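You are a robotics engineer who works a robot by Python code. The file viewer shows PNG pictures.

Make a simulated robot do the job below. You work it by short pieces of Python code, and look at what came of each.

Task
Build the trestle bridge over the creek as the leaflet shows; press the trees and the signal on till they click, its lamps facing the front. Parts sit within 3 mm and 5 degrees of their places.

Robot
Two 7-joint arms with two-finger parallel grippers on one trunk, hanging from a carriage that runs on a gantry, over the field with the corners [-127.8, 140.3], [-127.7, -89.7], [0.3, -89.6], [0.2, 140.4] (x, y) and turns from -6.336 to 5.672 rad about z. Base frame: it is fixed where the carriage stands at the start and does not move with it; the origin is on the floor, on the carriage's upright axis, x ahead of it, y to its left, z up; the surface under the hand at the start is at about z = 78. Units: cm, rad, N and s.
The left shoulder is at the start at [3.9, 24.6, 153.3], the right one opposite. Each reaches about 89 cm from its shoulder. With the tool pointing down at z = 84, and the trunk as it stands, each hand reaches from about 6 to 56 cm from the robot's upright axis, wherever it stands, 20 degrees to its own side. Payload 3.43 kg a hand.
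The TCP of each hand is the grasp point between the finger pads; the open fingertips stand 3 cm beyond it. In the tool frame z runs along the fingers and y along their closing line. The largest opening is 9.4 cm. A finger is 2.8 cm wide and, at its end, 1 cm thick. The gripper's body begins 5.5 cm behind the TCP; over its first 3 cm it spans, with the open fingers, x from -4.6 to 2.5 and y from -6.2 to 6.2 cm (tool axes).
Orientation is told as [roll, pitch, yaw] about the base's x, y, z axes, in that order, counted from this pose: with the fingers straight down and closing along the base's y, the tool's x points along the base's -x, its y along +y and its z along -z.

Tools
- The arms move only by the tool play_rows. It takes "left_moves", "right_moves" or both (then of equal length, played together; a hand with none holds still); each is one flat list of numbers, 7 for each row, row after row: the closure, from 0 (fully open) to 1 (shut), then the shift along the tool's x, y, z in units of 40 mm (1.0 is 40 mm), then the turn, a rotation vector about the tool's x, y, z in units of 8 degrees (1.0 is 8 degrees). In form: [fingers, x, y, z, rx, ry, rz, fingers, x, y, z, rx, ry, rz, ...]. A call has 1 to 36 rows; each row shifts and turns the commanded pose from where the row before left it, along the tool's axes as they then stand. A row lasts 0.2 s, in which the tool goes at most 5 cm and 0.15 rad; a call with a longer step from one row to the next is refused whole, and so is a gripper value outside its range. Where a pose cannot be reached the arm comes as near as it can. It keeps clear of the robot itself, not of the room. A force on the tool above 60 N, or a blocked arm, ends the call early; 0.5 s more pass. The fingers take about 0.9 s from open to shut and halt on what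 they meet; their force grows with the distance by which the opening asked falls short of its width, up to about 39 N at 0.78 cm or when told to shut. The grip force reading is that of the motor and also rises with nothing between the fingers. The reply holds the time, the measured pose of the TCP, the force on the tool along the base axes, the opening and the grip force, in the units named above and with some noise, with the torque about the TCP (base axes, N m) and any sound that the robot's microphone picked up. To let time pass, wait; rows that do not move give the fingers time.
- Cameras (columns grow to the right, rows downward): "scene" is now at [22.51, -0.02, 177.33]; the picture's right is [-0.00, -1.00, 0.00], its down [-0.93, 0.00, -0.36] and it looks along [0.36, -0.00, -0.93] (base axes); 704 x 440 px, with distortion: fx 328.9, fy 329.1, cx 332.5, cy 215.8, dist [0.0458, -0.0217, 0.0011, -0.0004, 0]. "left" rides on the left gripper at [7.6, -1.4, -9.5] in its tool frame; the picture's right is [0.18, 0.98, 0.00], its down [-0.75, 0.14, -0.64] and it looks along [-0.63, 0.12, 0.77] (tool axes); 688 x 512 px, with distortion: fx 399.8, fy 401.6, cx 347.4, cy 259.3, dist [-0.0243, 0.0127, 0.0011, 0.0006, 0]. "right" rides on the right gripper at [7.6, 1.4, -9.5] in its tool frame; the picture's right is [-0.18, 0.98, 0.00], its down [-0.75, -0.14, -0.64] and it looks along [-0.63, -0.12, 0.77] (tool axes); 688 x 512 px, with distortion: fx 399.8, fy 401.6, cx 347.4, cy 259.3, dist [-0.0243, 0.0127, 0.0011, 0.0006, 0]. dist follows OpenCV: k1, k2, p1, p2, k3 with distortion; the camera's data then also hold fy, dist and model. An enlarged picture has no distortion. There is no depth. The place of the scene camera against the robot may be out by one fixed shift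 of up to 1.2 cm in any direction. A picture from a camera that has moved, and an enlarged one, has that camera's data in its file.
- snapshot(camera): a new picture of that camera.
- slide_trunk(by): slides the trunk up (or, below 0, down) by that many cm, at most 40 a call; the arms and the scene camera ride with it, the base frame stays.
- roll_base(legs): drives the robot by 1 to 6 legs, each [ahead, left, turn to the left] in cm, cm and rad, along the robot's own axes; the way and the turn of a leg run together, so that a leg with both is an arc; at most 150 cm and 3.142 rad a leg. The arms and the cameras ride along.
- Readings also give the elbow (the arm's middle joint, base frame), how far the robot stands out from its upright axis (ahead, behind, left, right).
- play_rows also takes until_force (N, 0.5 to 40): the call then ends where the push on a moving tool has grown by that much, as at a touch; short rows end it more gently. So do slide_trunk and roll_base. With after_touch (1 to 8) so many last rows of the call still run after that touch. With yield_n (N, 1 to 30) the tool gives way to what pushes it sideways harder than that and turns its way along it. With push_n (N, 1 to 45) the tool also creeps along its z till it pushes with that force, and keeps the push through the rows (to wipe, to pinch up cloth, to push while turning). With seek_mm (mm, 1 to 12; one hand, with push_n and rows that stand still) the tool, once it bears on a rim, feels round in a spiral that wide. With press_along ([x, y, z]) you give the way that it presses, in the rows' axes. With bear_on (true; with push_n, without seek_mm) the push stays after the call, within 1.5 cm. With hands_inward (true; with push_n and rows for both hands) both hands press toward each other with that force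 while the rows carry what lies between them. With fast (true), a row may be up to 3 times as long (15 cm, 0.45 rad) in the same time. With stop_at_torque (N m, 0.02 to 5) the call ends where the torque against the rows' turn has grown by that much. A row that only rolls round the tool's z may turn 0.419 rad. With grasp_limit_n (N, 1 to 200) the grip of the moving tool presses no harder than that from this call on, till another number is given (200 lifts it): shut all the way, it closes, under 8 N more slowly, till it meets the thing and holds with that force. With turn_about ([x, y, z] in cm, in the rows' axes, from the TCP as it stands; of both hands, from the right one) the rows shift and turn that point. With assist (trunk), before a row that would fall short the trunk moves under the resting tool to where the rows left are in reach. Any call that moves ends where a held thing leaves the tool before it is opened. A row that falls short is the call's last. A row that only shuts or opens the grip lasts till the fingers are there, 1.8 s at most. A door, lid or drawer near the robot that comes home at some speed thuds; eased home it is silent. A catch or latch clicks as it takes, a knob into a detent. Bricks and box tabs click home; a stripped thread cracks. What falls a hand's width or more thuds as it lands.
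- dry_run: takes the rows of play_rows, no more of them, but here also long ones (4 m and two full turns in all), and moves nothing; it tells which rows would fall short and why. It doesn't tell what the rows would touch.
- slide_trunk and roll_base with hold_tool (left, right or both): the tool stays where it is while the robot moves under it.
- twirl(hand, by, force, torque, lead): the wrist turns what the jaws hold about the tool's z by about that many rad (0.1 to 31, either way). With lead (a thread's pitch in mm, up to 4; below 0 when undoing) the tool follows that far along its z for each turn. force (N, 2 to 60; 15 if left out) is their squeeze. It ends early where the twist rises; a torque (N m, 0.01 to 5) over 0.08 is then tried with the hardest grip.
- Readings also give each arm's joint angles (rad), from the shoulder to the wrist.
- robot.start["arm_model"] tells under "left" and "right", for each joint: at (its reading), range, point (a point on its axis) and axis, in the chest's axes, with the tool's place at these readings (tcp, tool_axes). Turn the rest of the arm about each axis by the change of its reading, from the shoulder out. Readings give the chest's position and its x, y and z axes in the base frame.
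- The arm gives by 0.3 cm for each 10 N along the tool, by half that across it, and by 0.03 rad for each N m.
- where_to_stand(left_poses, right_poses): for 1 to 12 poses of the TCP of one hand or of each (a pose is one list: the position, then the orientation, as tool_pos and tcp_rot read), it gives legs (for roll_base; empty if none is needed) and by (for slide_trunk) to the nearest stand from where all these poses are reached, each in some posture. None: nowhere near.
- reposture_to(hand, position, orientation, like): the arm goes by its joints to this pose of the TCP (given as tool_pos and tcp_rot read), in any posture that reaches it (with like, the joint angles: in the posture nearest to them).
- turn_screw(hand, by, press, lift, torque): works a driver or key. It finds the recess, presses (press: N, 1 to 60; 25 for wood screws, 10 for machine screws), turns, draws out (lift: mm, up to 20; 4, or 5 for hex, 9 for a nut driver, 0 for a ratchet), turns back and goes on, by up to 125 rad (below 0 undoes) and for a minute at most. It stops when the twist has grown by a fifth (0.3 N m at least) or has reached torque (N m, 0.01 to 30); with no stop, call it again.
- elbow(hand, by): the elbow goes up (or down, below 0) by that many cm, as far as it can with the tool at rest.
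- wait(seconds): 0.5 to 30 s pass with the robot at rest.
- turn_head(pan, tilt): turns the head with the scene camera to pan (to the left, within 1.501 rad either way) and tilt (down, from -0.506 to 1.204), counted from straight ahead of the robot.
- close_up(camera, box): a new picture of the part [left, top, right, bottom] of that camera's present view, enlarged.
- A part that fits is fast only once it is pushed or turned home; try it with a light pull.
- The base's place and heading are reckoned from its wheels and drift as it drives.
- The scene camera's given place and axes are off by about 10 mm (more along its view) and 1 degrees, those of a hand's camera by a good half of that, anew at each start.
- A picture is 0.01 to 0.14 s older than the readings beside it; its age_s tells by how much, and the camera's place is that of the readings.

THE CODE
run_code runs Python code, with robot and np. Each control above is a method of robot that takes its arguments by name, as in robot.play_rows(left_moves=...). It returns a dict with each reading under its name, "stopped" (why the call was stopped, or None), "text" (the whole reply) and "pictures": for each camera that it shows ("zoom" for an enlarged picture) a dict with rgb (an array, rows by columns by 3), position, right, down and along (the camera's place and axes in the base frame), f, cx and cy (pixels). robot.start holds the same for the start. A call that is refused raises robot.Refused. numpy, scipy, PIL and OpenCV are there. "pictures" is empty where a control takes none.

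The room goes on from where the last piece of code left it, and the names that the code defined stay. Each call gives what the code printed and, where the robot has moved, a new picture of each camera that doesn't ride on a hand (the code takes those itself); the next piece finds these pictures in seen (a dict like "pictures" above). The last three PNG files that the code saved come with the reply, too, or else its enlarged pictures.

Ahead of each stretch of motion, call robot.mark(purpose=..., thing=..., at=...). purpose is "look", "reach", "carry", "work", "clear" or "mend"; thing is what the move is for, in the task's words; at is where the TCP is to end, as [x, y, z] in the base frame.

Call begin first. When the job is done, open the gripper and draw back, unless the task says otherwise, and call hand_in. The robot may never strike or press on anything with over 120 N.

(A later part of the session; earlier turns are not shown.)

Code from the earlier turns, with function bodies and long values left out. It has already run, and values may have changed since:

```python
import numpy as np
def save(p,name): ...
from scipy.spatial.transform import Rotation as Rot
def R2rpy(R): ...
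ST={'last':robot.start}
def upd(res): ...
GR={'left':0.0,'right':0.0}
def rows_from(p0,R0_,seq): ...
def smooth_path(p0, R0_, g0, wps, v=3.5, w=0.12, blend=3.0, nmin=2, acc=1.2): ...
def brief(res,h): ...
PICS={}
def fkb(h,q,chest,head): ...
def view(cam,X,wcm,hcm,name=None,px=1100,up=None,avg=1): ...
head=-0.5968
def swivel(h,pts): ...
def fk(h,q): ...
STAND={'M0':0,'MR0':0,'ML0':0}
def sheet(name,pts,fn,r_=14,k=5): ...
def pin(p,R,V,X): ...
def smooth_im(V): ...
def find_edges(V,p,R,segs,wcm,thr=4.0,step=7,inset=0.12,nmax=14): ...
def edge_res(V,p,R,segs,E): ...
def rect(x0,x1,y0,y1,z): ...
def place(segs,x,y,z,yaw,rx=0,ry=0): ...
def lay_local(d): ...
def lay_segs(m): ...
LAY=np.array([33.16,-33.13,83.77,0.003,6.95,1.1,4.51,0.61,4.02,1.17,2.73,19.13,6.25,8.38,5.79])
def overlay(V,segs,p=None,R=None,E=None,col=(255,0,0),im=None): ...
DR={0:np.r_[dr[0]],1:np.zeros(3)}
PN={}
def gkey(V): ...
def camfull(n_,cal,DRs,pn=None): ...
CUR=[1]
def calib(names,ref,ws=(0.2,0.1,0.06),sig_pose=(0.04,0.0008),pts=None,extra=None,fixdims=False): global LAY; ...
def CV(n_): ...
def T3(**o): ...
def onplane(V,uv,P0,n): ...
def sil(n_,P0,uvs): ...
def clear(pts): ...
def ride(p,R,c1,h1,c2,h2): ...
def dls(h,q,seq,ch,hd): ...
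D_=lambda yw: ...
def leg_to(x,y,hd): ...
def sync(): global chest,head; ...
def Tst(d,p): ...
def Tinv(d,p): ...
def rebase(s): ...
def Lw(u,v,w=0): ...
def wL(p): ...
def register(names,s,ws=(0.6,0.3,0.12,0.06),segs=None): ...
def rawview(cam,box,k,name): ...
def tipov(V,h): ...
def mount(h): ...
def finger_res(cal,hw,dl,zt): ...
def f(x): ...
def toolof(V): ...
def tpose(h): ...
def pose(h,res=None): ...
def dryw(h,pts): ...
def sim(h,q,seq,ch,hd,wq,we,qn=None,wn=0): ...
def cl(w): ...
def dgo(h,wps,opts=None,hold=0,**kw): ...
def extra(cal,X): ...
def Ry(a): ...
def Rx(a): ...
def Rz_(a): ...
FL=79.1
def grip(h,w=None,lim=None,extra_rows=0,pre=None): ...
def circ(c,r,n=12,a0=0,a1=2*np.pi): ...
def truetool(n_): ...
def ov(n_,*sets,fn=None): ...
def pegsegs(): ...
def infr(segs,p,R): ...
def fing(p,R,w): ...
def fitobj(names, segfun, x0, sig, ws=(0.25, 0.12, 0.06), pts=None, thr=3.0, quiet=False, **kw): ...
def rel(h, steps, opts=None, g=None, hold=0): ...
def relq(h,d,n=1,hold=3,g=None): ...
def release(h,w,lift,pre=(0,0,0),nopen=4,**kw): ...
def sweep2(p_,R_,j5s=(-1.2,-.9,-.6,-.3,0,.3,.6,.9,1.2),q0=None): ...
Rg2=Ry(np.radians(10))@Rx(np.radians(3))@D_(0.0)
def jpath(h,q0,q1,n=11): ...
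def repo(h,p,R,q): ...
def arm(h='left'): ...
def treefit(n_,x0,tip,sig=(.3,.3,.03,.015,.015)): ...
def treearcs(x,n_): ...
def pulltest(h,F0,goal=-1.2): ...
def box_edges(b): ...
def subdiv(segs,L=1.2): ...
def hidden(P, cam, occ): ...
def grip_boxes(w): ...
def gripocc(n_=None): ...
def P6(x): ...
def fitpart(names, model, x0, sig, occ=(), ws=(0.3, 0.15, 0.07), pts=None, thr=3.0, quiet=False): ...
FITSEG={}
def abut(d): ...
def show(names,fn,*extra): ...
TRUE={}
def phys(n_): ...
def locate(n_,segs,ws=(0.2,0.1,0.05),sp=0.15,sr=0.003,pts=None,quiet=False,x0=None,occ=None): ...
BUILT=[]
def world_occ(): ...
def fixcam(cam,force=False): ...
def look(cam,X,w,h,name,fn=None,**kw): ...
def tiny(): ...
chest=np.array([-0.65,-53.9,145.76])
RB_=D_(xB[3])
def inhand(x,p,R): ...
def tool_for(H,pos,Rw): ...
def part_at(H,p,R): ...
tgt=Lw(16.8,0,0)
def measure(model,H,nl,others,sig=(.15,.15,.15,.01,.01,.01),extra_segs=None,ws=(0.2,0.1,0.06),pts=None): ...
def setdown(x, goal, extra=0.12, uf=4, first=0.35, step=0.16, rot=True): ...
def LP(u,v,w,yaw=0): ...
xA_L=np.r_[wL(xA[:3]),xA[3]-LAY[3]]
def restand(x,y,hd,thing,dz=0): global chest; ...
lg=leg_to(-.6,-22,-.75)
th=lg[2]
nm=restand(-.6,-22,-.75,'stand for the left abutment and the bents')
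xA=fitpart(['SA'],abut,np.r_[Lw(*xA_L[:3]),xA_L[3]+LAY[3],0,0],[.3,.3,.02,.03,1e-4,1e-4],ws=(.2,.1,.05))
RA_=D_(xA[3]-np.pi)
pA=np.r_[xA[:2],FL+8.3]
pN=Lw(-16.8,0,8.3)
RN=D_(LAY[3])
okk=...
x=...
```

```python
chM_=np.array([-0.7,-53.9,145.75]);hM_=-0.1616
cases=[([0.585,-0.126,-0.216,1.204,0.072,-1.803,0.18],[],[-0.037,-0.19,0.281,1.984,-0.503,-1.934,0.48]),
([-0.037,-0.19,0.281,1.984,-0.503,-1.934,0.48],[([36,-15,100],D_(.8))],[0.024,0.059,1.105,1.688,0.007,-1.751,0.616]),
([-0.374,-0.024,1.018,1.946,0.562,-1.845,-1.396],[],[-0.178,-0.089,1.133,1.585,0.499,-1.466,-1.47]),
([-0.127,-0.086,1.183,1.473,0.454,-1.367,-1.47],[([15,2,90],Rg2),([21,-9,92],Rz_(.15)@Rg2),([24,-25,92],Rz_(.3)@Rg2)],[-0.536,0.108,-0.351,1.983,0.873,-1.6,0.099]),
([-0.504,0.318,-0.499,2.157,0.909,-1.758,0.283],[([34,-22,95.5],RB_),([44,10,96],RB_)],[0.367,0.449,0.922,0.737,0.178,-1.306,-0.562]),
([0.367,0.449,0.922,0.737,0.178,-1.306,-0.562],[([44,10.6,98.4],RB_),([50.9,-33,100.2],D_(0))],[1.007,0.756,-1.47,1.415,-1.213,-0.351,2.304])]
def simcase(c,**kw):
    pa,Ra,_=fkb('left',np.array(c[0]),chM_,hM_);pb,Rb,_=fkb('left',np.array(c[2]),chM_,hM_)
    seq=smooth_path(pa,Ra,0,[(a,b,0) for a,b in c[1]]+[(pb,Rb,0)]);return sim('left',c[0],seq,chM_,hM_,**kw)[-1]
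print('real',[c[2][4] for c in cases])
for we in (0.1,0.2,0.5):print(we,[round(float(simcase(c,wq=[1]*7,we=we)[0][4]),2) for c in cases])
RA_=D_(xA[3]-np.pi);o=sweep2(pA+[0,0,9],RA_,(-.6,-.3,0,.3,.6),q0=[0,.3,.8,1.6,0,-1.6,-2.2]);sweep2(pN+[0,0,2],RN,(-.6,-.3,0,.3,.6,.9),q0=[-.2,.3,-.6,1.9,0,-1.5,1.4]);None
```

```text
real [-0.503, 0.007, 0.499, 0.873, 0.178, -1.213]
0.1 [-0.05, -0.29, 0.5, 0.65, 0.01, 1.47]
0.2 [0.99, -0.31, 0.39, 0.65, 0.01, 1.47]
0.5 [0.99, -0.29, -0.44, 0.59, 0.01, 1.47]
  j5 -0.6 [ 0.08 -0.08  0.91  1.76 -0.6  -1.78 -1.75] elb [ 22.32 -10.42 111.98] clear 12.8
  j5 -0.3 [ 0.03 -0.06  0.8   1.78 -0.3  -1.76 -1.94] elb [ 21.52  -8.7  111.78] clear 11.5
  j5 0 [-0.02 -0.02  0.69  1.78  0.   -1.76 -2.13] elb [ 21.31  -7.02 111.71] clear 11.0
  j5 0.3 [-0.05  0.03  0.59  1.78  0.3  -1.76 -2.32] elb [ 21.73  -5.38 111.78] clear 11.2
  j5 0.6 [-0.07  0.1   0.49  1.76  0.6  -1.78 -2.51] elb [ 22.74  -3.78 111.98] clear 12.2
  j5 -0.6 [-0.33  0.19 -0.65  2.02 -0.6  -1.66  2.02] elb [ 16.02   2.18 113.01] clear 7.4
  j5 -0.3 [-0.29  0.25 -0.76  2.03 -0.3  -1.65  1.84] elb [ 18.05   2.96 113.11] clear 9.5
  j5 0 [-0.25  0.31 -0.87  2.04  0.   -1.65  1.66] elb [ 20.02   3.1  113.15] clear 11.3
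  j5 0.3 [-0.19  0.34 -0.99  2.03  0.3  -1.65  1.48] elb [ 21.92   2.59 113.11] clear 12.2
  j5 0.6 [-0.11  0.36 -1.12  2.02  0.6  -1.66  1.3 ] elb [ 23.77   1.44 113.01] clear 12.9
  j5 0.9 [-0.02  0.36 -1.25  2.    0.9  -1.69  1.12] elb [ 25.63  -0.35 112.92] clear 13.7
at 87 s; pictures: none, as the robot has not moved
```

```python
q0=np.array(ST['last']['left_joint angles'])
def lowest(h,q,w=7.4):
    p,R,pts=fkb(h,q,chest,head);P=np.array([[x,y,zz] for b in grip_boxes(w) for x in b[:2] for y in b[2:4] for zz in b[4:]]+[[9.5,-1.4,-8]])@R.T+p
    return p,P[np.argmin(P[:,2])],np.degrees(np.arccos(-R[2,2])),clear(pts)
def jpath(h,q0,q1,n=11,w=7.4):
    for t in np.linspace(0,1,n):print('  tcp %s lowest %s tilt %.0f card %.1f'%lowest(h,q0+(q1-q0)*t,w))
o=sweep2(pA+[0,0,10],RA_,(-1.2,-.6,0),q0=[0,.3,.8,1.6,0,-1.6,-2.2]);jpath('left',q0,o[0])
for wp in ([(pA+[0,0,9],RA_),(pA,RA_),(pA+[0,0,9],RA_),([45,-15,96.5],D_(-1.6)),([30,-20,96.5],D_(-1.0)),(pN+[0,0,4.5],RN),(pN,RN)],[(pA+[0,0,9],RA_),(pA,RA_),(pA+[0,0,9],RA_),([40,-15,96.5],RA_),([24,-22,96.5],D_(-1.6)),(pN+[0,0,4.5],RN),(pN,RN)]):dryw('left',wp)
```

```text
j5 -1.2 [ 0.29 -0.13  1.17  1.7  -1.2  -1.91 -1.41] elb [ 25.89 -15.28 113.41] clear 18.0
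  j5 -0.6 [ 0.1  -0.09  0.92  1.78 -0.6  -1.81 -1.77] elb [ 22.45 -10.93 112.05] clear 13.0
  j5 0 [-0.02 -0.01  0.69  1.81  0.   -1.79 -2.13] elb [ 21.43  -7.03 111.72] clear 11.1
  tcp [ 53.34 -33.05 100.3 ] lowest [ 57.19 -29.97  97.26] tilt 0 card 36.2
  tcp [ 51.89 -43.06 102.95] lowest [ 55.4  -40.24  99.3 ] tilt 16 card 36.2
  tcp [ 51.34 -50.86 107.38] lowest [ 46.87 -52.23 103.96] tilt 30 card 35.8
  tcp [ 52.52 -55.64 112.48] lowest [ 48.77 -56.8  108.22] tilt 42 card 35.0
  tcp [ 55.65 -56.95 116.8 ] lowest [ 52.92 -58.07 111.82] tilt 49 card 33.7
  tcp [ 60.14 -54.69 119.03] lowest [ 58.4  -55.49 113.56] tilt 52 card 31.8
  tcp [ 64.72 -49.12 118.36] lowest [ 63.55 -49.07 112.68] tilt 49 card 29.1
  tcp [ 67.79 -40.85 114.79] lowest [ 66.56 -39.57 109.27] tilt 42 card 25.0
  tcp [ 67.96 -30.74 109.15] lowest [ 65.03 -30.85 104.15] tilt 30 card 20.5
  tcp [ 64.44 -19.86 102.85] lowest [ 60.56 -18.93  98.64] tilt 15 card 15.9
  tcp [57.3  -9.29 97.4 ] lowest [52.62 -7.68 94.4 ] tilt 0 card 11.1
left hand would fall short: row 6, 7 (row 6: joint 5, 7 at its end (1 is at the shoulder); short by 12.5 cm and 0.681 rad; another posture of the arm reaches the last pose; with assist the robot looks for a place from which the rows are in reach)
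left hand would fall short: row 6, 7 (row 6: joint 5, 7 at its end (1 is at the shoulder); short by 7.7 cm and 0.925 rad; another posture of the arm reaches the last pose; with assist the robot looks for a place from which the rows are in reach)
at 87 s; pictures: scene
```

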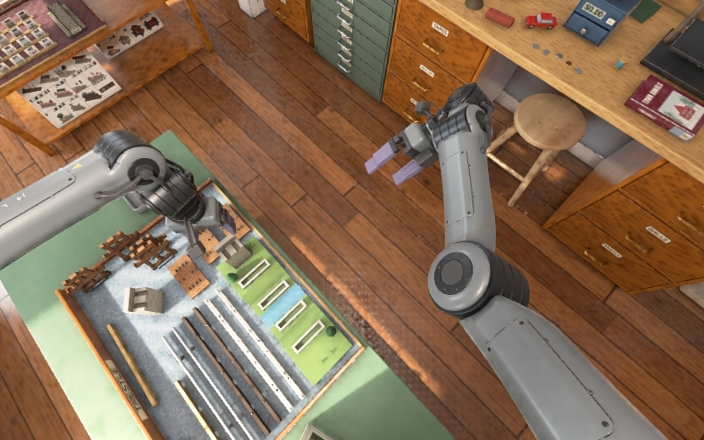

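```python
def jac(h,q):
    a,B,_=fk(h,q);J=np.zeros((6,7))
    for i in range(7):
        d=q.copy();d[i]+=1e-5;a2,B2,_=fk(h,d);J[:,i]=np.r_[a2-a,20*Rot.from_matrix(B2@B.T).as_rotvec()]/1e-5
    return J
def loop(h,q,step=0.08,n=90,sgn=1):
    q=np.array(q,float);a0,B0,_=fk(h,q);prev=None;out=[]
    for i in range(n):
        J=jac(h,q);v=np.linalg.svd(J)[2][-1]
        if prev is None:v=v*sgn*np.sign(v[2])
        elif v@prev<0:v=-v
        prev=v;q=q+step*v
        for _ in range(2):
            a,B,_=fk(h,q);q=q+np.linalg.pinv(J)@np.r_[a0-a,20*Rot.from_matrix(B0@B.T).as_rotvec()]
        out.append(q.copy())
    return out
for lab,q in (('now',q0),('grasp',sim('left',q0,smooth_path(*pose('left'),0,[(pA+[0,0,9],RA_,0),(pA,RA_,0)]),chest,head,[1]*7,0)[-1][0])):
    print(lab,q)
    for q_ in loop('left',q,n=64)[3::5]:print('   ',q_,fkb('left',q_,chest,head)[2][3])
```

```text
now [ 1.12  0.83 -1.5   1.57 -1.29 -0.29  2.4 ]
    [ 0.97  0.82 -1.26  1.54 -1.4  -0.39  2.35] [ 50.2   -5.11 132.04]
    [ 0.79  0.76 -0.97  1.51 -1.53 -0.53  2.29] [ 48.33  -5.02 128.4 ]
    [ 0.65  0.66 -0.69  1.47 -1.68 -0.69  2.25] [ 45.95  -5.78 124.83]
    [ 0.55  0.53 -0.43  1.41 -1.85 -0.88  2.22] [ 43.2   -7.62 121.69]
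    [ 0.51  0.38 -0.2   1.34 -2.05 -1.07  2.25] [ 40.55 -10.5  119.52]
    [ 0.52  0.25 -0.03  1.26 -2.29 -1.25  2.37] [ 38.72 -13.87 118.78]
    [ 0.56  0.16  0.06  1.16 -2.56 -1.37  2.58] [ 37.94 -16.74 119.13]
    [ 0.6   0.11  0.1   1.09 -2.83 -1.43  2.84] [ 37.57 -18.83 119.73]
    [ 0.62  0.07  0.1   1.06 -3.1  -1.46  3.13] [ 37.01 -20.3  120.06]
    [ 0.62  0.02  0.09  1.08 -3.37 -1.44  3.43] [ 35.94 -21.35 119.91]
    [ 0.6  -0.03  0.12  1.14 -3.64 -1.39  3.7 ] [ 34.25 -22.24 119.38]
    [ 0.57 -0.12  0.19  1.23 -3.91 -1.29  3.94] [ 31.9  -23.51 118.9 ]
    [ 0.57 -0.24  0.35  1.32 -4.16 -1.13  4.09] [ 29.16 -25.8  119.26]
grasp [ 0.92  1.19 -1.8   1.47 -0.71 -0.15  0.38]
    [ 0.74  1.2  -1.55  1.46 -0.78 -0.2   0.31] [ 47.46   8.15 134.44]
    [ 0.52  1.18 -1.24  1.45 -0.86 -0.25  0.24] [ 46.08   9.26 132.71]
    [ 0.31  1.14 -0.93  1.43 -0.94 -0.33  0.15] [ 44.45  10.16 130.71]
    [ 0.13  1.07 -0.63  1.41 -1.03 -0.42  0.05] [ 42.36  10.77 128.22]
    [-0.    0.95 -0.33  1.39 -1.12 -0.55 -0.07] [ 39.69  10.77 125.14]
    [-0.07  0.8  -0.06  1.36 -1.22 -0.72 -0.21] [ 36.6    9.73 121.69]
    [-0.09  0.63  0.18  1.34 -1.3  -0.91 -0.37] [ 33.48   7.47 118.38]
    [-0.07  0.45  0.41  1.33 -1.33 -1.11 -0.56] [ 30.64   4.18 115.63]
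    [-0.03  0.3   0.61  1.34 -1.28 -1.3  -0.79] [ 28.13   0.47 113.7 ]
    [-0.01  0.17  0.73  1.39 -1.1  -1.42 -1.08] [ 25.89  -2.49 112.62]
    [-0.01  0.09  0.77  1.45 -0.85 -1.47 -1.36] [ 24.03  -4.33 112.1 ]
    [-0.02  0.04  0.76  1.49 -0.57 -1.5  -1.63] [ 22.65  -5.52 111.86]
    [-0.02  0.    0.73  1.52 -0.27 -1.51 -1.9 ] [ 21.8   -6.37 111.75]
at 87 s; pictures: none, as the robot has not moved
```

```python
def dryp(h,wps,quiet=False,**kw):
    # dry run of a chain of smooth paths, thinned to 36 rows
    p,R=pose(h);seq=[];a,B=p,R
    for leg in wps:
        s=smooth_path(a,B,0,[(np.array(w[0],float),w[1],0) for w in leg],**kw);seq.append(s);a,B=s[-1][:2]
    tot=sum(len(s) for s in seq);k=max(1,int(np.ceil(tot/(36-len(seq)))));sub=[];ends=[]
    for s in seq:sub+=s[::-1][::k][::-1];ends.append(len(sub))
    t=robot.dry_run(**{h+'_moves':rows_from(p,R,sub)})['text']
    if not quiet:print(ends,t)
    return 'every row' in t
for lab,y1,y2,hz in (('depth grip',xA[3]+np.pi/2-2*np.pi,-np.pi/2,7.3),('width grip, long turn',xA[3],-np.pi,8.3),('width grip',xA[3]-np.pi,0,8.3)):
    a=np.r_[xA[:2],FL+hz];b=Lw(-16.8,0,hz);print(lab)
    dryp('left',[[((a+pose('left')[0])/2+[0,0,5],D_((y1-.6)/2)),(a+[0,0,10],D_(y1)),(a,D_(y1))],[(a+[0,0,9],D_(y1)),([36,-19,96.5],D_((y1+y2)/2)),(b+[0,0,4.5],D_(y2)),(b,D_(y2))],[(b+[0,0,8],D_(y2))]])
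```

```text
depth grip
[16, 29, 32] every row is in reach
width grip, long turn
[10, 31, 34] left hand would fall short: row 6, 7, 8, 9, 12, 13, 14 (row 6: joint 5, 7 at its end (1 is at the shoulder); short by 1.5 cm and 0.105 rad; another posture of the arm reaches the last pose; with assist the robot looks for a place from which the rows are in reach)
width grip
[10, 23, 26] left hand would fall short: row 20, 21, 22, 23, 24, 25, 26 (row 20: joint 5, 7 at its end (1 is at the shoulder); short by 4.4 cm and 0.209 rad; another posture of the arm reaches the last pose; with assist the robot looks for a place from which the rows are in reach)
at 87 s; pictures: scene
```

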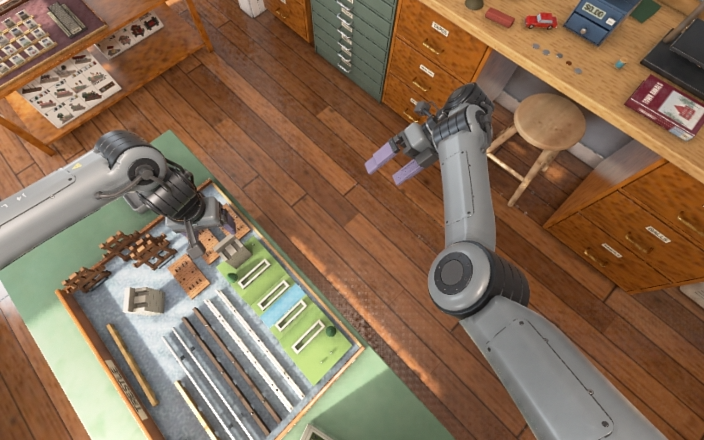

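```python
y1=xA[3]+np.pi/2-2*np.pi;RA_=D_(y1);pA=np.r_[xA[:2],FL+6.8]
robot.mark(purpose='reach',thing='left abutment',at=pA.tolist())
res=dgo('left',[((pA+pose('left')[0])/2+[0,0,6],D_((y1-.6)/2),cl(6.5)),(pA+[0,0,11.5],RA_,cl(5.7)),(pA,RA_,cl(5.7))],hold=1,blend=3,w=.14);arm()
look('left',np.r_[xA[:2],86],14,14,'L22',px=900,up=RA_@[-1,0,0])
x=fitpart(['L22'],abut,xA,[.3,.3,.1,.01,1e-4,1e-4],occ=[gripocc()]);show(['L22'],'c.png');p,R=truetool('L22');d=R.T@(x[:3]-p);print('in tool',d,np.degrees(x[3]))
```

```text
left pos [57.41 -9.32 85.85] rot [0.001, 0.002, 2.518] F [0.8, -0.5, -0.9] M [0.01, 0.0, -0.01] w 5.73 gf 0.1 elb [49.02, 5.36, 135.7] stop None
   left joints allow a turn about the tool's z of: [2.094, -4.363]
   q [1.0, 1.138, -1.967, 1.429, -0.63, -0.115, -1.154] card clearance 36.2 tool [57.34 -9.37 85.88] chest z 145.73
fit {'L22': (84, 0.86)} sd [0.01, 0.006, 0.014, 0.004, 0.0, 0.0]
in tool [-0.34 -0.01  6.71] 54.317920299551865
at 94 s; pictures: scene, c.png
```

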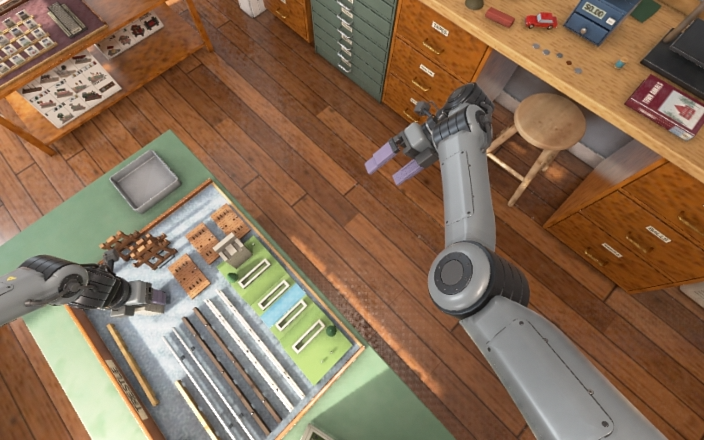

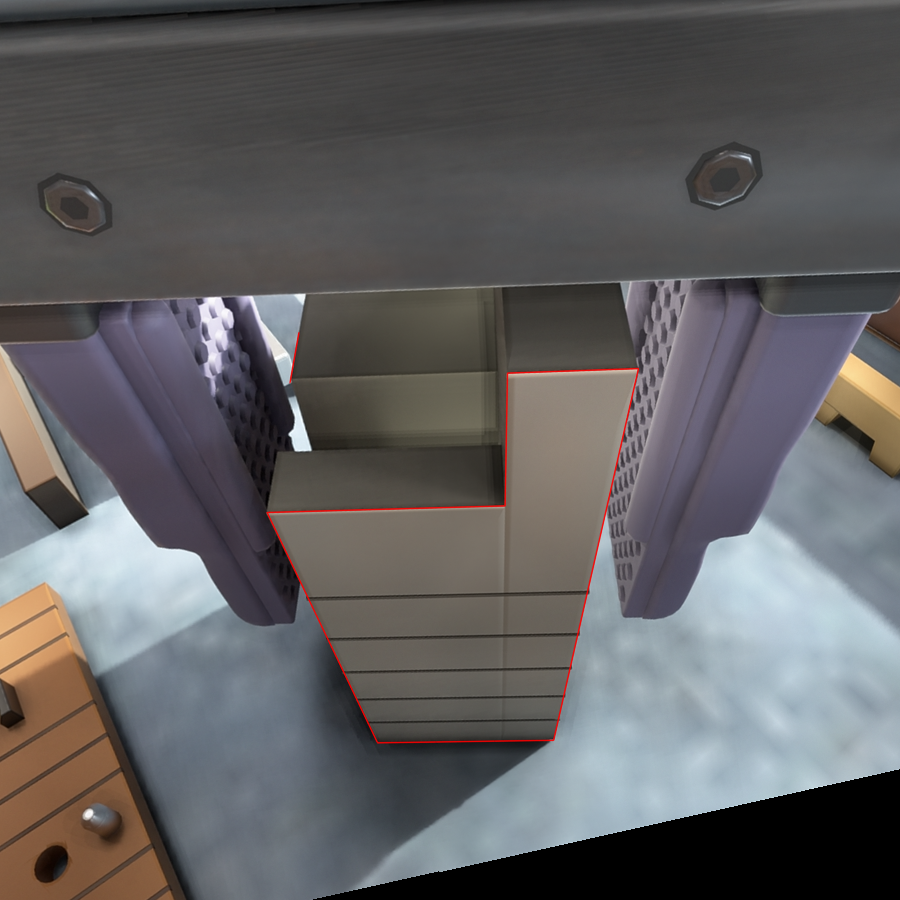

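```python
res=grip('left',lim=22,extra_rows=1)
look('left',np.r_[xA[:2],86],14,14,'L23',px=900,up=RA_@[-1,0,0])
x=fitpart(['L23'],abut,x,[.2,.2,.03,.02,.01,.01],occ=[gripocc()],ws=(.2,.1,.05));p0,R0h=truetool('L23');H=inhand(x,p0,R0h);print(H[0],np.degrees(x[3:]))
goal=LP(-16.8,0,0,np.pi);pt_,Rp=tool_for(H,*P6(goal));tgt=goal[:3]
robot.mark(purpose='carry',thing='left abutment',at=pt_.tolist())
res=dgo('left',[(p0+[0,0,7.5],R0h,1),([36,-18,94],Rz_(1.1)@R0h,1),(pt_+[0,1,4.3],Rp,1),(pt_+[0,0,1.8],Rp,1)],hold=2,blend=3);arm()
look('left',tgt+[0,1.5,4],16,16,'L24',px=1000,up=[0,-1,0]);look('right',tgt+[0,0,5.5],13,15,'R24',px=900)
x,p,R=measure(abut,H,'L24',['R24']);show(['L24','R24'],'a.png',lay_segs(LAY),pegsegs())
```

```text
left pos [57.42 -9.31 85.85] rot [0.002, 0.002, 2.518] F [0.0, -0.2, 0.5] M [0.0, 0.04, -0.02] w 4.11 gf 22.4 elb [49.02, 5.36, 135.7] stop None
   left joints allow a turn about the tool's z of: [2.094, -4.363]
fit {'L23': (83, 0.95)} sd [0.009, 0.009, 0.013, 0.003, 0.001, 0.001]
[-0.38 -0.03  6.7 ] [54.22  0.2  -0.11]
left pos [ 16.53 -32.72  91.77] rot [0.005, 0.005, -1.57] F [-0.3, 0.5, -2.9] M [0.0, -0.01, -0.02] w 4.11 gf 22.2 elb [42.62, -22.33, 126.33] stop None
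   left joints allow a turn about the tool's z of: [5.76, -0.698]
   q [0.993, 0.223, -2.0, 1.897, -1.227, -0.709, 2.433] card clearance 23.1 tool [ 16.57 -32.64  91.89] chest z 145.72
locate fix_right shift [-0.01  0.06  0.  ] rot [ 0.    0.02 -0.  ] 443 in1 0.95
locate L24 shift [ 0.1  -0.05 -0.01] rot [ 0.01 -0.01 -0.01] 118 in1 0.97
fit {'L24': (86, 0.93), 'R24': (92, 0.84)} sd [0.005, 0.006, 0.004, 0.001, 0.001, 0.001]
  predicted [-16.72  -0.03   1.65] [180.16  -0.12   0.13]  fitted [-16.73  -0.03   1.61] [180.    -0.25   0.11]
at 100 s; pictures: scene, a.png
```

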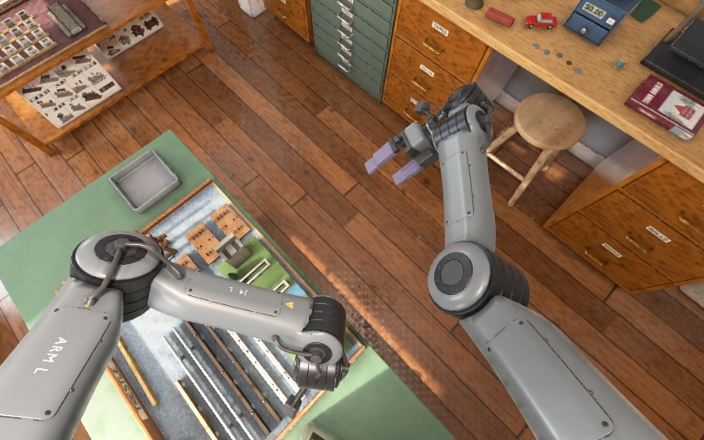

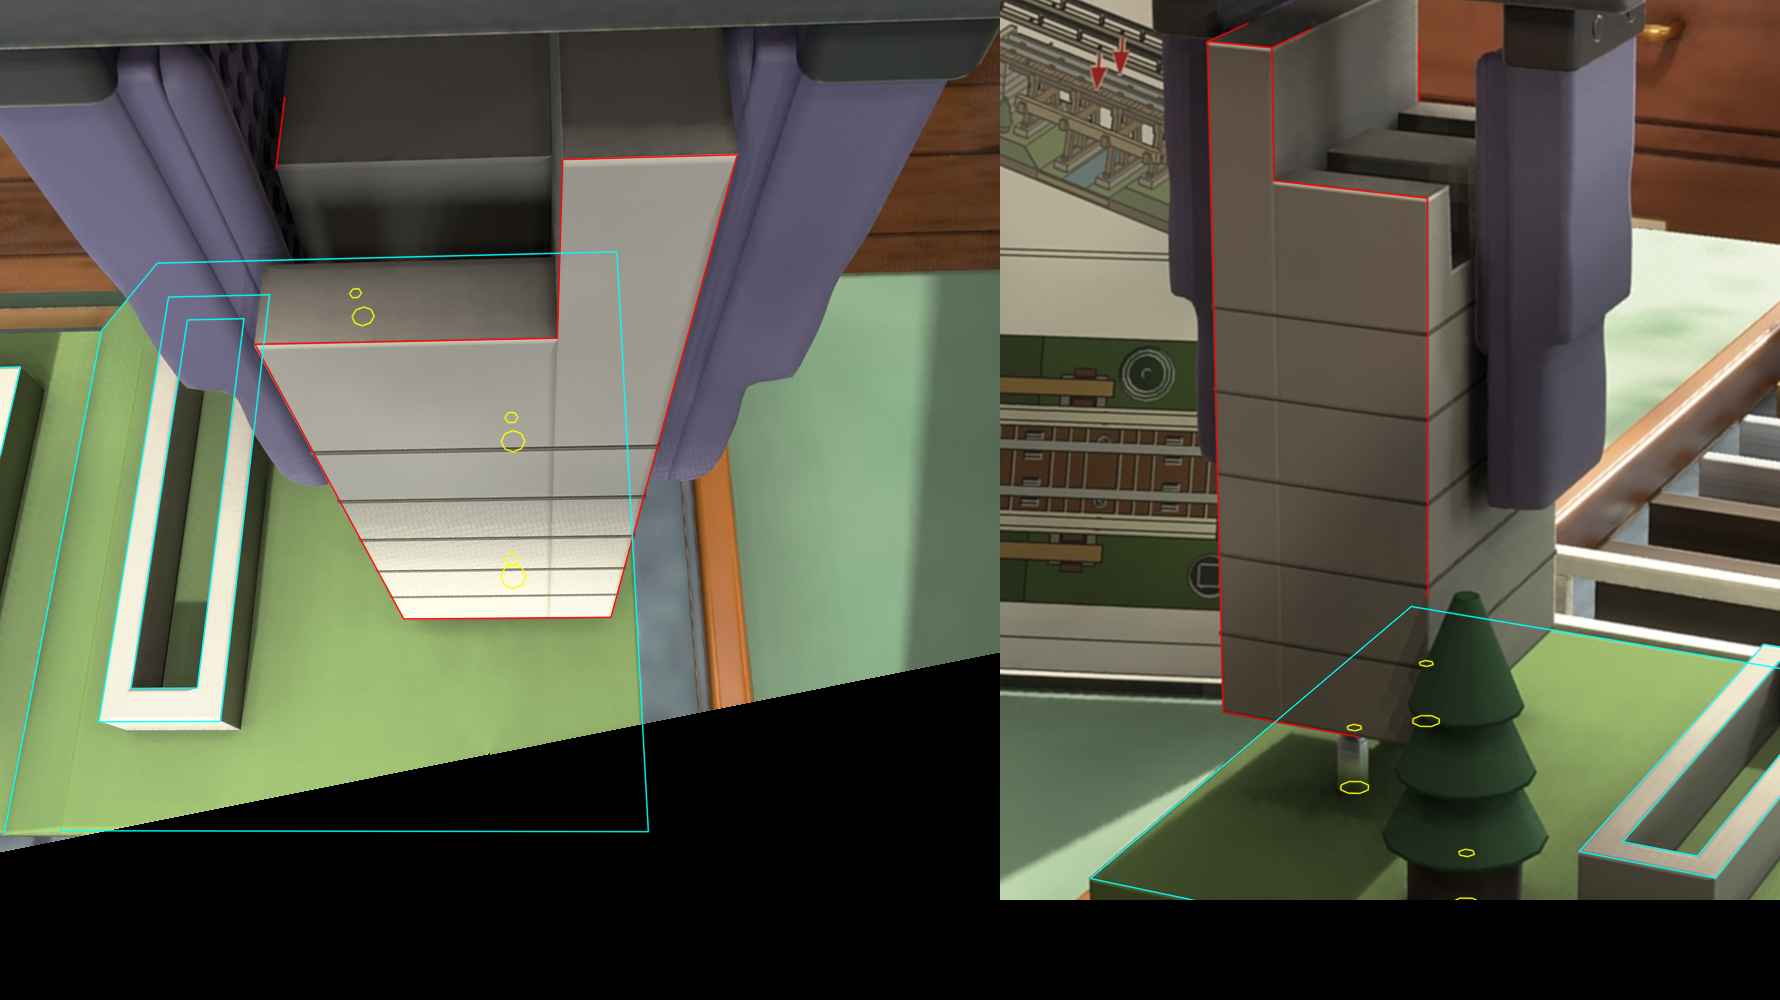

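```python
res=setdown(x,goal,uf=5)
look('right',tgt+[0,0,5.5],13,15,'R25',px=800);x=fitpart(['R25'],abut,goal,[.05,.05,.5,.005,.005,.005],occ=world_occ()+[gripocc()],ws=(.2,.1,.05));print(wL(x[:3]));show(['R25'],'a.png')
# bent geometry from the stored views
V=CV('SBE')
tb1=T3(SBE=(1030,383),RBE=(420,210));print('cap',tb1,T3(SBE=(930,402),RBE=(375,186)),T3(SBE=(1182,379),RBE=(484,246)))
x0b=tb1[0][0]-1.15
for lab,uv in dict(capL=(930,427),capR=(1230,378),capbotR=(1246,437),capbotL=(952,487),n1=(976,420),n2=(1033,428),n3=(1122,396),n4=(1182,379),ledL=(890,543),ledLb=(915,600),ledRt=(1386,463),ledRb=(1406,522),ledtopL=(963,551),ledtopR=(1310,500),sillL=(1038,712),sillLb=(1058,742),sillRb=(1425,686),sillR=(1411,649),footL=(1122,758),footR=(1362,722),notch=(922,572)).items():print(lab,onplane(V,[uv],[65.75,0,0],np.array([1.,0,0])))
```

```text
correct [-0.06  0.05] down 1.62 turn [-0.25  0.11  0.  ]
left pos [ 16.49 -32.62  90.18] rot [-0.001, 0.001, -1.569] F [-0.2, -0.2, -0.6] M [0.04, 0.0, 0.03] w 4.11 gf 21.8 elb [42.04, -21.65, 125.95] stop None
   left joints allow a turn about the tool's z of: [5.76, -0.873]
   moved [-0.27  0.07 -1.59]
locate fix_right shift [-0.01  0.    0.  ] rot [-0.01  0.01  0.  ] 440 in1 0.97
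fit {'R25': (83, 0.94)} sd [0.021, 0.039, 0.023, 0.002, 0.003, 0.002]
[-16.84  -0.04   0.03]
cap (array([ 65.89, -16.51,  91.29]), np.float64(0.4)) (array([ 65.85, -14.61,  91.3 ]), np.float64(0.4)) (array([ 65.66, -19.35,  91.23]), np.float64(0.22))
capL [ 65.75 -14.65  91.36]
capR [ 65.75 -20.26  91.24]
capbotR [ 65.75 -20.03  89.15]
capbotL [ 65.75 -14.4   89.16]
n1 [ 65.75 -15.52  91.32]
n2 [ 65.75 -16.42  90.71]
n3 [ 65.75 -18.26  91.27]
n4 [ 65.75 -19.44  91.48]
ledL [ 65.75 -12.68  87.54]
ledLb [ 65.75 -12.47  85.28]
ledRt [ 65.75 -22.25  87.41]
ledRb [ 65.75 -22.12  85.16]
ledtopL [ 65.75 -13.9   86.8 ]
ledtopR [ 65.75 -20.6   86.54]
sillL [ 65.75 -13.45  80.1 ]
sillLb [ 65.75 -13.47  78.72]
sillRb [ 65.75 -21.05  78.66]
sillR [ 65.75 -21.12  80.25]
footL [ 65.75 -14.52  77.63]
footR [ 65.75 -19.51  77.58]
notch [ 65.75 -12.92  86.28]
at 103 s; pictures: scene, a.png
```

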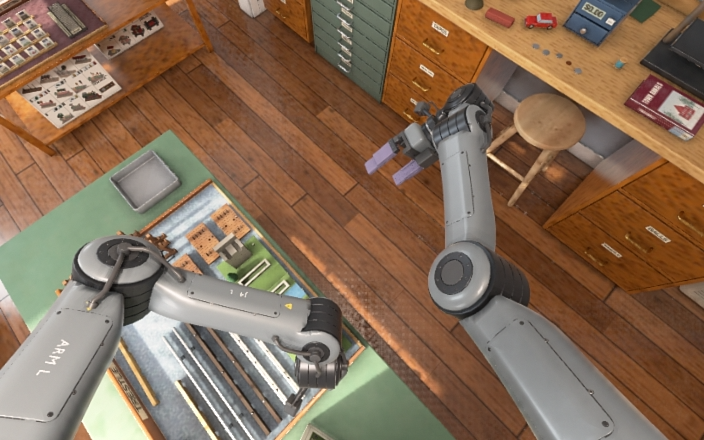

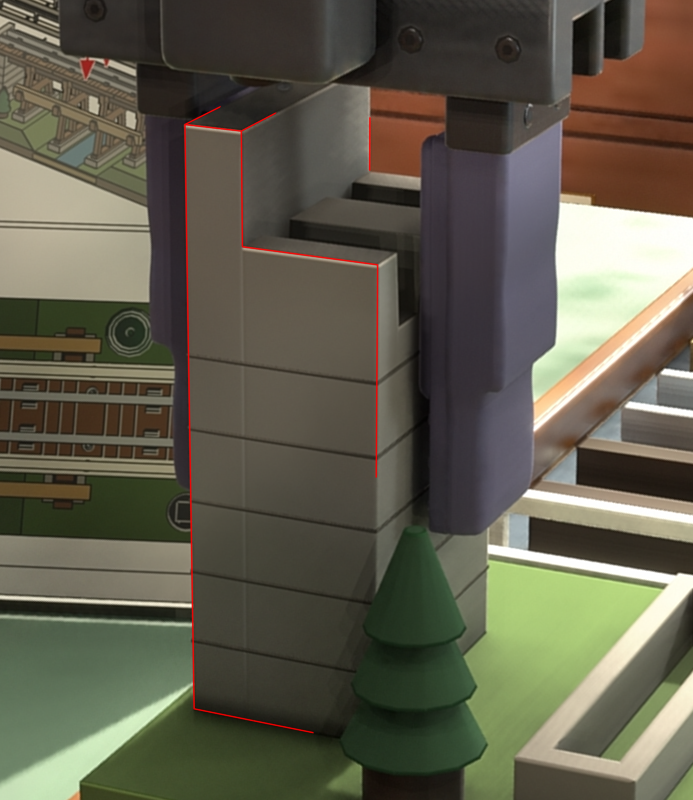

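```python
BD=[0.57,2.8,2.1,0.88,1.92,4.8,3.85,6.0,4.45,3.8,1.4]
def mkbent(Ht):
    def m(d):
        t,cw,ch,n1,n2,lw,le,lb,e1,sw,sh=d if len(d) else BD
        ed=rect(-t,t,-n1,n1,Ht)
        for s in (-1,1):
            ed+=rect(-t,t,s*n2,s*cw,Ht)+rect(-t,t,s*e1,s*lw,Ht-le)
            ed+=[([-t,s*cw,Ht-ch],[t,s*cw,Ht-ch]),([-t,s*lw,Ht-lb],[t,s*lw,Ht-lb]),([-t,s*sw,0],[t,s*sw,0]),([-t,s*sw,sh],[t,s*sw,sh])]
            ed+=[([s*t,-cw,Ht-ch],[s*t,cw,Ht-ch]),([s*t,-lw,Ht-lb],[s*t,lw,Ht-lb]),([s*t,-sw,0],[s*t,sw,0]),([s*t,-sw,sh],[s*t,sw,sh])]
            for a in (-1,1):ed+=[([a*t,s*cw,Ht-ch],[a*t,s*cw,Ht]),([a*t,s*lw,Ht-lb],[a*t,s*lw,Ht-le]),([a*t,s*sw,0],[a*t,s*sw,sh])]
        bx=[(-t,t,-cw,cw,Ht-ch,Ht-1.2),(-t,t,-n1,n1,Ht-ch,Ht),(-t,t,-lw,lw,Ht-lb,Ht-5.0),(-t,t,-3.35,3.35,Ht-lb,Ht-4.5),(-t,t,-sw,sw,0,sh),(-.45,.45,-.45,.45,0,Ht-ch)]
        for s in (-1,1):bx+=[(-t,t,*sorted((s*n2,s*cw)),Ht-ch,Ht),(-t,t,*sorted((s*e1,s*lw)),Ht-lb,Ht-le),(-.45,.45,*sorted((s*1.7,s*2.9)),Ht-lb,Ht-ch),(-.45,.45,*sorted((s*2.3,s*3.4)),0,Ht-lb)]
        return ed,bx
    return m
bentT,bentS=mkbent(12.0),mkbent(9.2)
BX={'T1':[66.2,-17.2],'S1':[69.55,-17.35],'T2':[73.35,-13.1],'S2':[73.5,-0.95]};BM={'T1':bentT,'T2':bentT,'S1':bentS,'S2':bentS}
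BX={k:np.r_[v,FL,LAY[3],0,0] for k,v in BX.items()}
def bocc(k):return [(*P6(BX[j]),BM[j]([])[1],-.05) for j in BX if j!=k]+[(*P6(BX[k]),[(-1.2,1.2,-2.5,2.5,-.1,.7)],0)]
for n_ in ('S2a','M0'):PN.setdefault(gkey(PICS[n_]),np.zeros(6))
x=fitpart(['SBE','M0','RBE'],bentT,np.r_[BX['T1'],BD],[.3,.3,.1,.02,.01,.02]+[.1]*11,occ=bocc('T1'),ws=(.25,.15,.08,.05));print(x[:3],np.degrees(x[3:6]),x[6:]);BD=list(x[6:]);BX['T1']=x[:6]
allsg=[FITSEG['SBE']];show(['RBE'],'b.png')
for k in ('S1','T2','S2'):
    BX[k]=fitpart(['SBE','M0'],BM[k],BX[k],[.3,.3,.05,.02,.005,.02],occ=bocc(k),ws=(.3,.15,.08,.05));print(k,BX[k][:3],np.degrees(BX[k][3:]));allsg.append(FITSEG['SBE'])
ov('SBE',np.concatenate(allsg),fn='a.png');None
```

```text
fit {'SBE': (182, 0.81), 'M0': (102, 0.84), 'RBE': (106, 0.79)} sd [0.01, 0.007, 0.005, 0.001, 0.001, 0.001, 0.003, 0.006, 0.016, 0.008, 0.008, 0.007, 0.012, 0.011, 0.009, 0.007, 0.018]
[ 65.97 -17.38  79.12] [-0.26 -0.15 -0.06] [0.5  2.78 2.04 0.84 1.96 4.79 3.79 5.78 4.46 3.78 1.53]
fit {'SBE': (110, 0.8), 'M0': (66, 0.71)} sd [0.032, 0.011, 0.028, 0.002, 0.001, 0.004]
S1 [ 69.56 -17.39  79.09] [-0.33 -0.2   0.02]
fit {'SBE': (132, 0.77), 'M0': (94, 0.8)} sd [0.019, 0.012, 0.023, 0.002, 0.001, 0.001]
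T2 [ 73.42 -13.19  79.06] [-0.28 -0.12 -0.11]
fit {'SBE': (173, 0.76), 'M0': (92, 0.8)} sd [0.017, 0.013, 0.025, 0.002, 0.001, 0.001]
S2 [73.46 -0.98 79.06] [-0.1  -0.16 -0.11]
at 103 s; pictures: b.png, a.png
```

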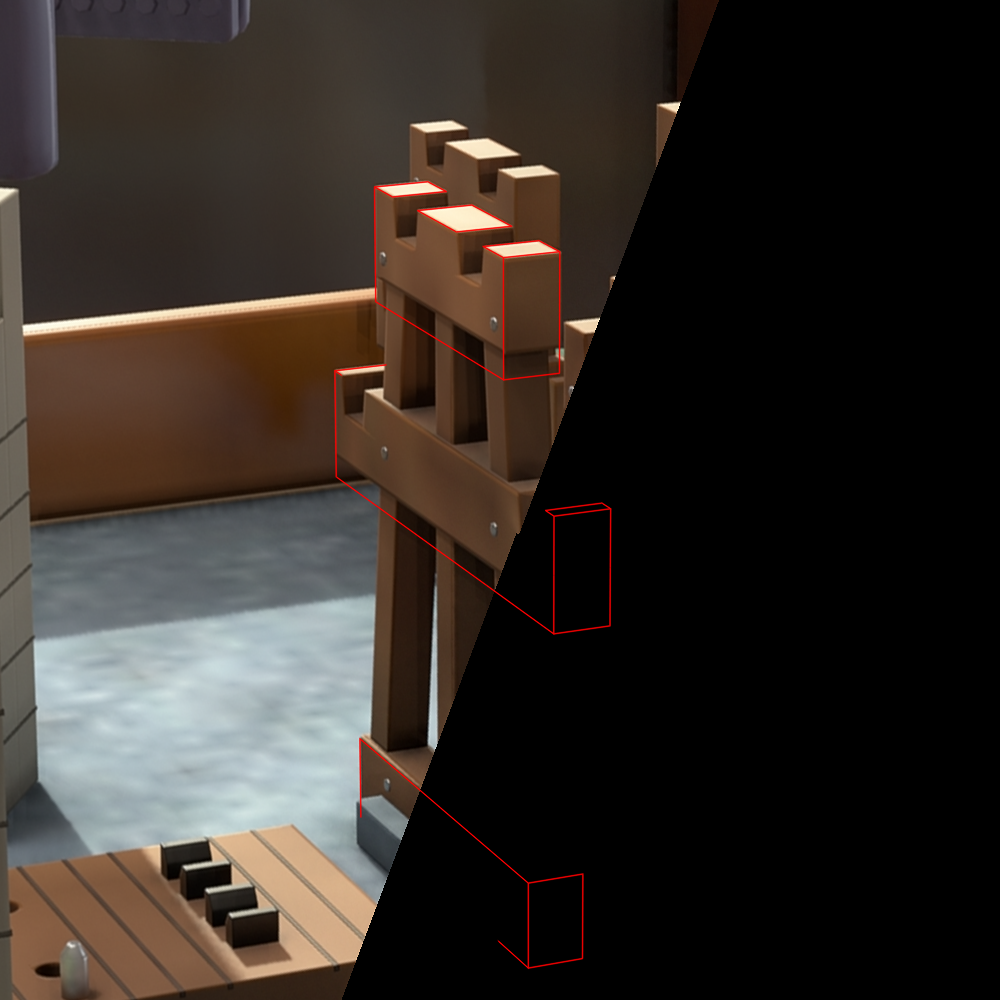

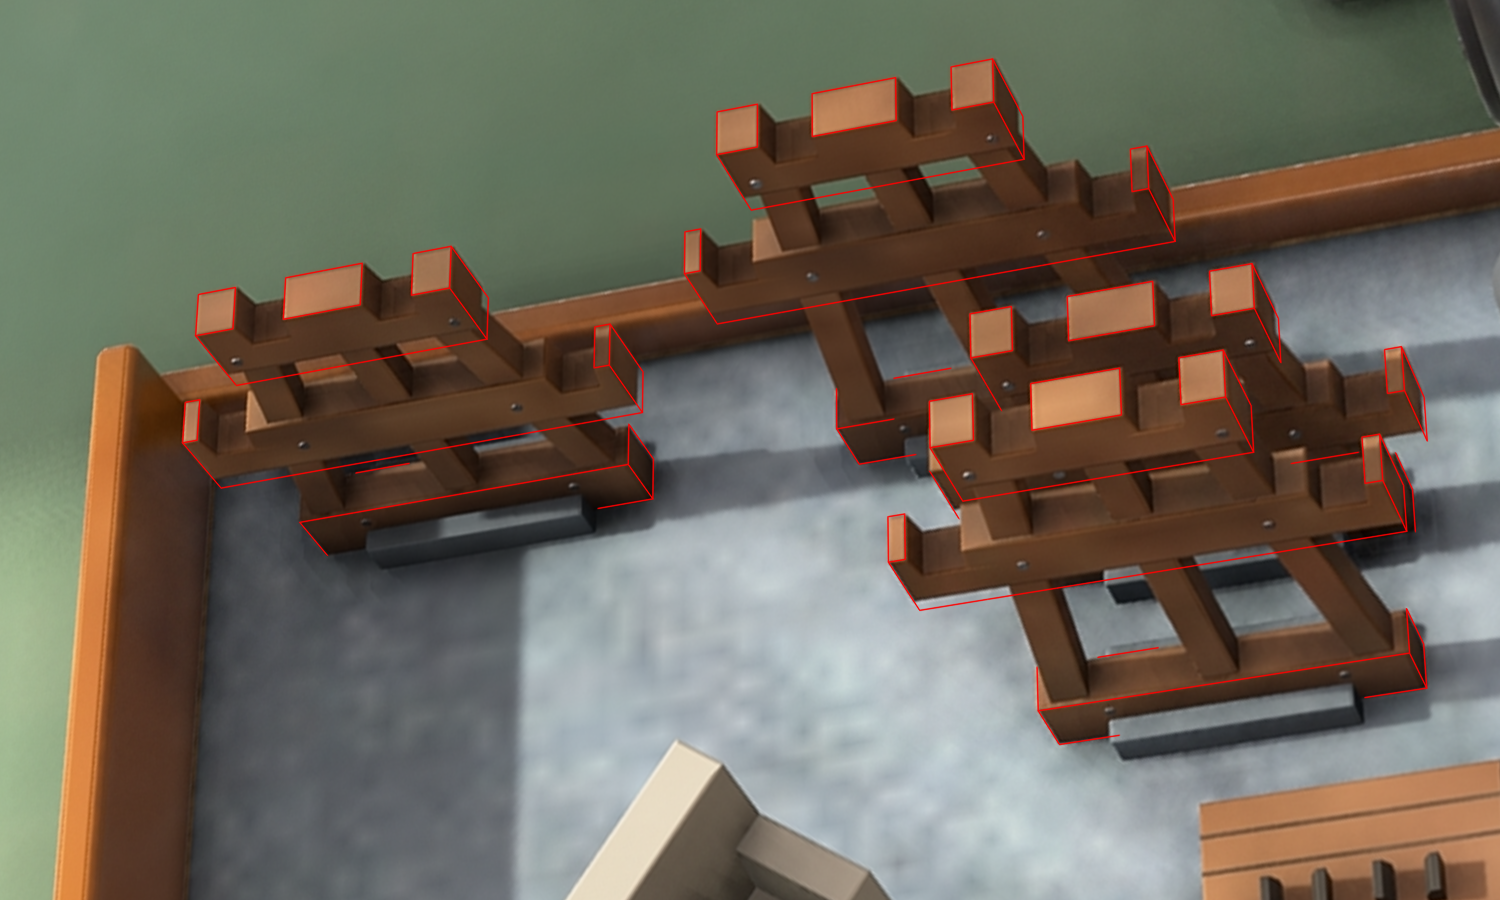

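```python
BD[2]=1.6;BD[7]=5.4
x=fitpart(['SBE','M0','RBE'],bentT,np.r_[BX['T1'],BD],[.1,.1,.1,.02,.01,.02]+[.1]*11,occ=bocc('T1'),ws=(.15,.08,.05));print(x[:3],np.degrees(x[3:6]),x[6:]);BD=list(x[6:]);BX['T1']=x[:6]
BUILT.append((np.r_[-16.82,-.02,0,np.pi,0,0],abut))
BH={'T1':12.0,'T2':12.0,'S1':9.2,'S2':9.2}
def bent_legs(k,u,yw,pre):
    H_=BH[k];a=np.r_[BX[k][:2],FL+H_+1.0];zb=(-2.8 if H_>10 else 0);b=Lw(u,0,zb+H_+1.0);R=D_(yw+LAY[3]);zc=86.6+H_+1
    return [pre+[(a+[0,0,6.5],R),(a,R)],[(np.r_[a[:2],max(zc-3,a[2]+3)],R),([b[0]+.4*(a[0]-b[0]),-17.5,zc],R),([b[0],-21,zc],R),(np.r_[b[:2],zc],R),(b+[0,0,1.7],R)],[(b,R)],[(b+[0,0,5],R)]]
p,R=pose('left')
for yw in (-np.pi,0):
  for u in (-3.5,3.5):
    print(yw,u,end=' ');dryp('left',bent_legs('T1',u,yw,[(p+[0,0,9.5],R),([40,-23,100],D_((yw-1.57)/2))]))
```

```text
fit {'SBE': (211, 0.82), 'M0': (83, 0.94), 'RBE': (127, 0.89)} sd [0.01, 0.007, 0.004, 0.001, 0.001, 0.001, 0.003, 0.008, 0.008, 0.01, 0.008, 0.007, 0.012, 0.009, 0.01, 0.006, 0.017]
[ 65.96 -17.38  79.12] [-0.3  -0.14 -0.04] [0.5  2.8  1.54 0.84 1.96 4.8  3.79 5.4  4.46 3.78 1.54]
-3.141592653589793 -3.5 [12, 22, 24, 26] every row is in reach
-3.141592653589793 3.5 [12, 21, 23, 25] every row is in reach
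0 -3.5 [12, 22, 24, 26] left hand would fall short: row 18, 19, 20, 21, 22, 23, 24, 25, 26 (row 18: joint 5, 7 at its end (1 is at the shoulder); short by 6.8 cm and 0.017 rad; another posture of the arm reaches the last pose; with assist the robot looks for a place from which the rows are in reach)
0 3.5 [12, 21, 23, 25] left hand would fall short: row 17, 18, 19, 20, 21, 22, 23, 24, 25 (row 17: joint 5, 7 at its end (1 is at the shoulder); short by 1.2 cm and 0.0 rad; another posture of the arm reaches the last pose; with assist the robot looks for a place from which the rows are in reach)
at 103 s; pictures: scene
```

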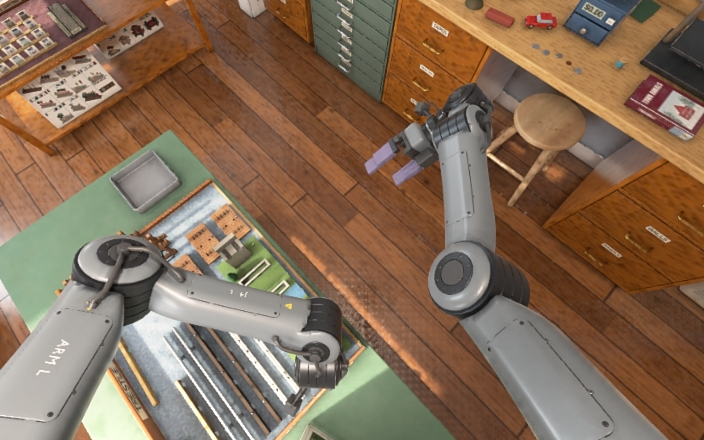

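```python
def leave_and_go(h,w,lift,thing_old,thing_new,wps,pre=(0,0,0),nopen=3,**kw):
    # open, rise; then on to the next grasp
    p,R=pose(h);c=cl(w);q=p+np.array(pre);top=q+[0,0,lift]
    seq=smooth_path(q,R,c,[(top,R,c)]+wps,**kw)
    k=int(np.ceil(len(seq)/34));t=robot.dry_run(**{h+'_moves':rows_from(p,R,seq[::-1][::k][::-1])})['text']
    if 'every row' not in t:print('NOT MOVED',t);return None
    seq=[(q,R,c)]*nopen+seq+[seq[-1]];rows=rows_from(p,R,seq)
    robot.mark(purpose='clear',thing=thing_old,at=top.tolist())
    res=upd(robot.play_rows(**{h+'_moves':rows[:7*nopen]}));rows=rows[7*nopen:];GR[h]=c
    robot.mark(purpose='reach',thing=thing_new,at=[float(v) for v in wps[-1][0]])
    while rows and not res['stopped']:
        res=upd(robot.play_rows(**{h+'_moves':rows[:252]}));GR[h]=rows[:252][-7];rows=rows[252:]
    brief(res,h);arm(h);return res
Rb=D_(-np.pi+LAY[3])
def bent_grasp(k):return np.r_[BX[k][:2],FL+BH[k]+1.0]
def check_bent(k,n_):
    a=bent_grasp(k);look('left',a+[0,0,-4],14,14,n_,px=900,up=[-1,0,0])
    x=fitpart([n_],BM[k],BX[k],[.3,.3,.12,.01,.002,.002],occ=[gripocc()]+bocc(k),ws=(.3,.15,.07));show([n_],'c.png');p,R=truetool(n_);d=R.T@(x[:3]+[0,0,BH[k]]-p);print('cap top in tool',d,'yaw',np.degrees(x[3]),np.degrees(R2rpy(R)));return x,d,R
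a=bent_grasp('T1')
res=leave_and_go('left',5.7,10,'left abutment','first tall bent',[([40,-23,100.5],D_(-2.35),cl(6.5)),(a+[0,0,7],Rb,cl(7.2)),(a,Rb,cl(7.2))],blend=2.5)
x,d,R=check_bent('T1','L26')
look('right',Lw(-16.8,0,5.5),13,15,'R26',px=700);look('scene',Lw(-16.8,0,5.5),13,15,'S26',px=700)
xa=fitpart(['R26','S26'],abut,LP(-16.8,0,0,np.pi),[.2,.2,.1,.02,.01,.01],occ=world_occ()[:2],ws=(.15,.06));print(wL(xa[:3]),np.degrees(xa[3:]-[LAY[3],0,0]));show(['R26','S26'],'a.png');BUILT[-1]=(np.r_[wL(xa[:3]),xa[3]-LAY[3],0,0],abut)
```

```text
left pos [ 66.34 -17.45  92.  ] rot [0.0, -0.001, -3.14] F [0.6, 0.2, 0.3] M [0.03, 0.04, 0.01] w 7.19 gf 0.0 elb [51.96, -2.14, 138.31] stop None
   left joints allow a turn about the tool's z of: [2.618, -3.84]
   q [1.321, 0.946, -2.155, 1.215, -0.777, 0.11, -0.454] card clearance 36.2 tool [ 66.36 -17.43  91.96] chest z 145.51
fit {'L26': (142, 0.72)} sd [0.009, 0.02, 0.015, 0.002, 0.002, 0.001]
cap top in tool [-0.62 -0.3   0.9 ] yaw -0.04837071401503995 [  -0.03    0.07 -179.91]
locate fix_right shift [0.01 0.01 0.  ] rot [-0.   -0.01 -0.  ] 436 in1 0.98
locate fix_scene shift [ 0.03  0.03 -0.16] rot [ 0.02  0.03 -0.01] 693 in1 0.99
fit {'R26': (138, 0.88), 'S26': (75, 0.93)} sd [0.01, 0.01, 0.006, 0.001, 0.001, 0.001]
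[-16.87  -0.    -0.01] [180.19  -0.29  -0.25]
at 109 s; pictures: scene, c.png, a.png
```

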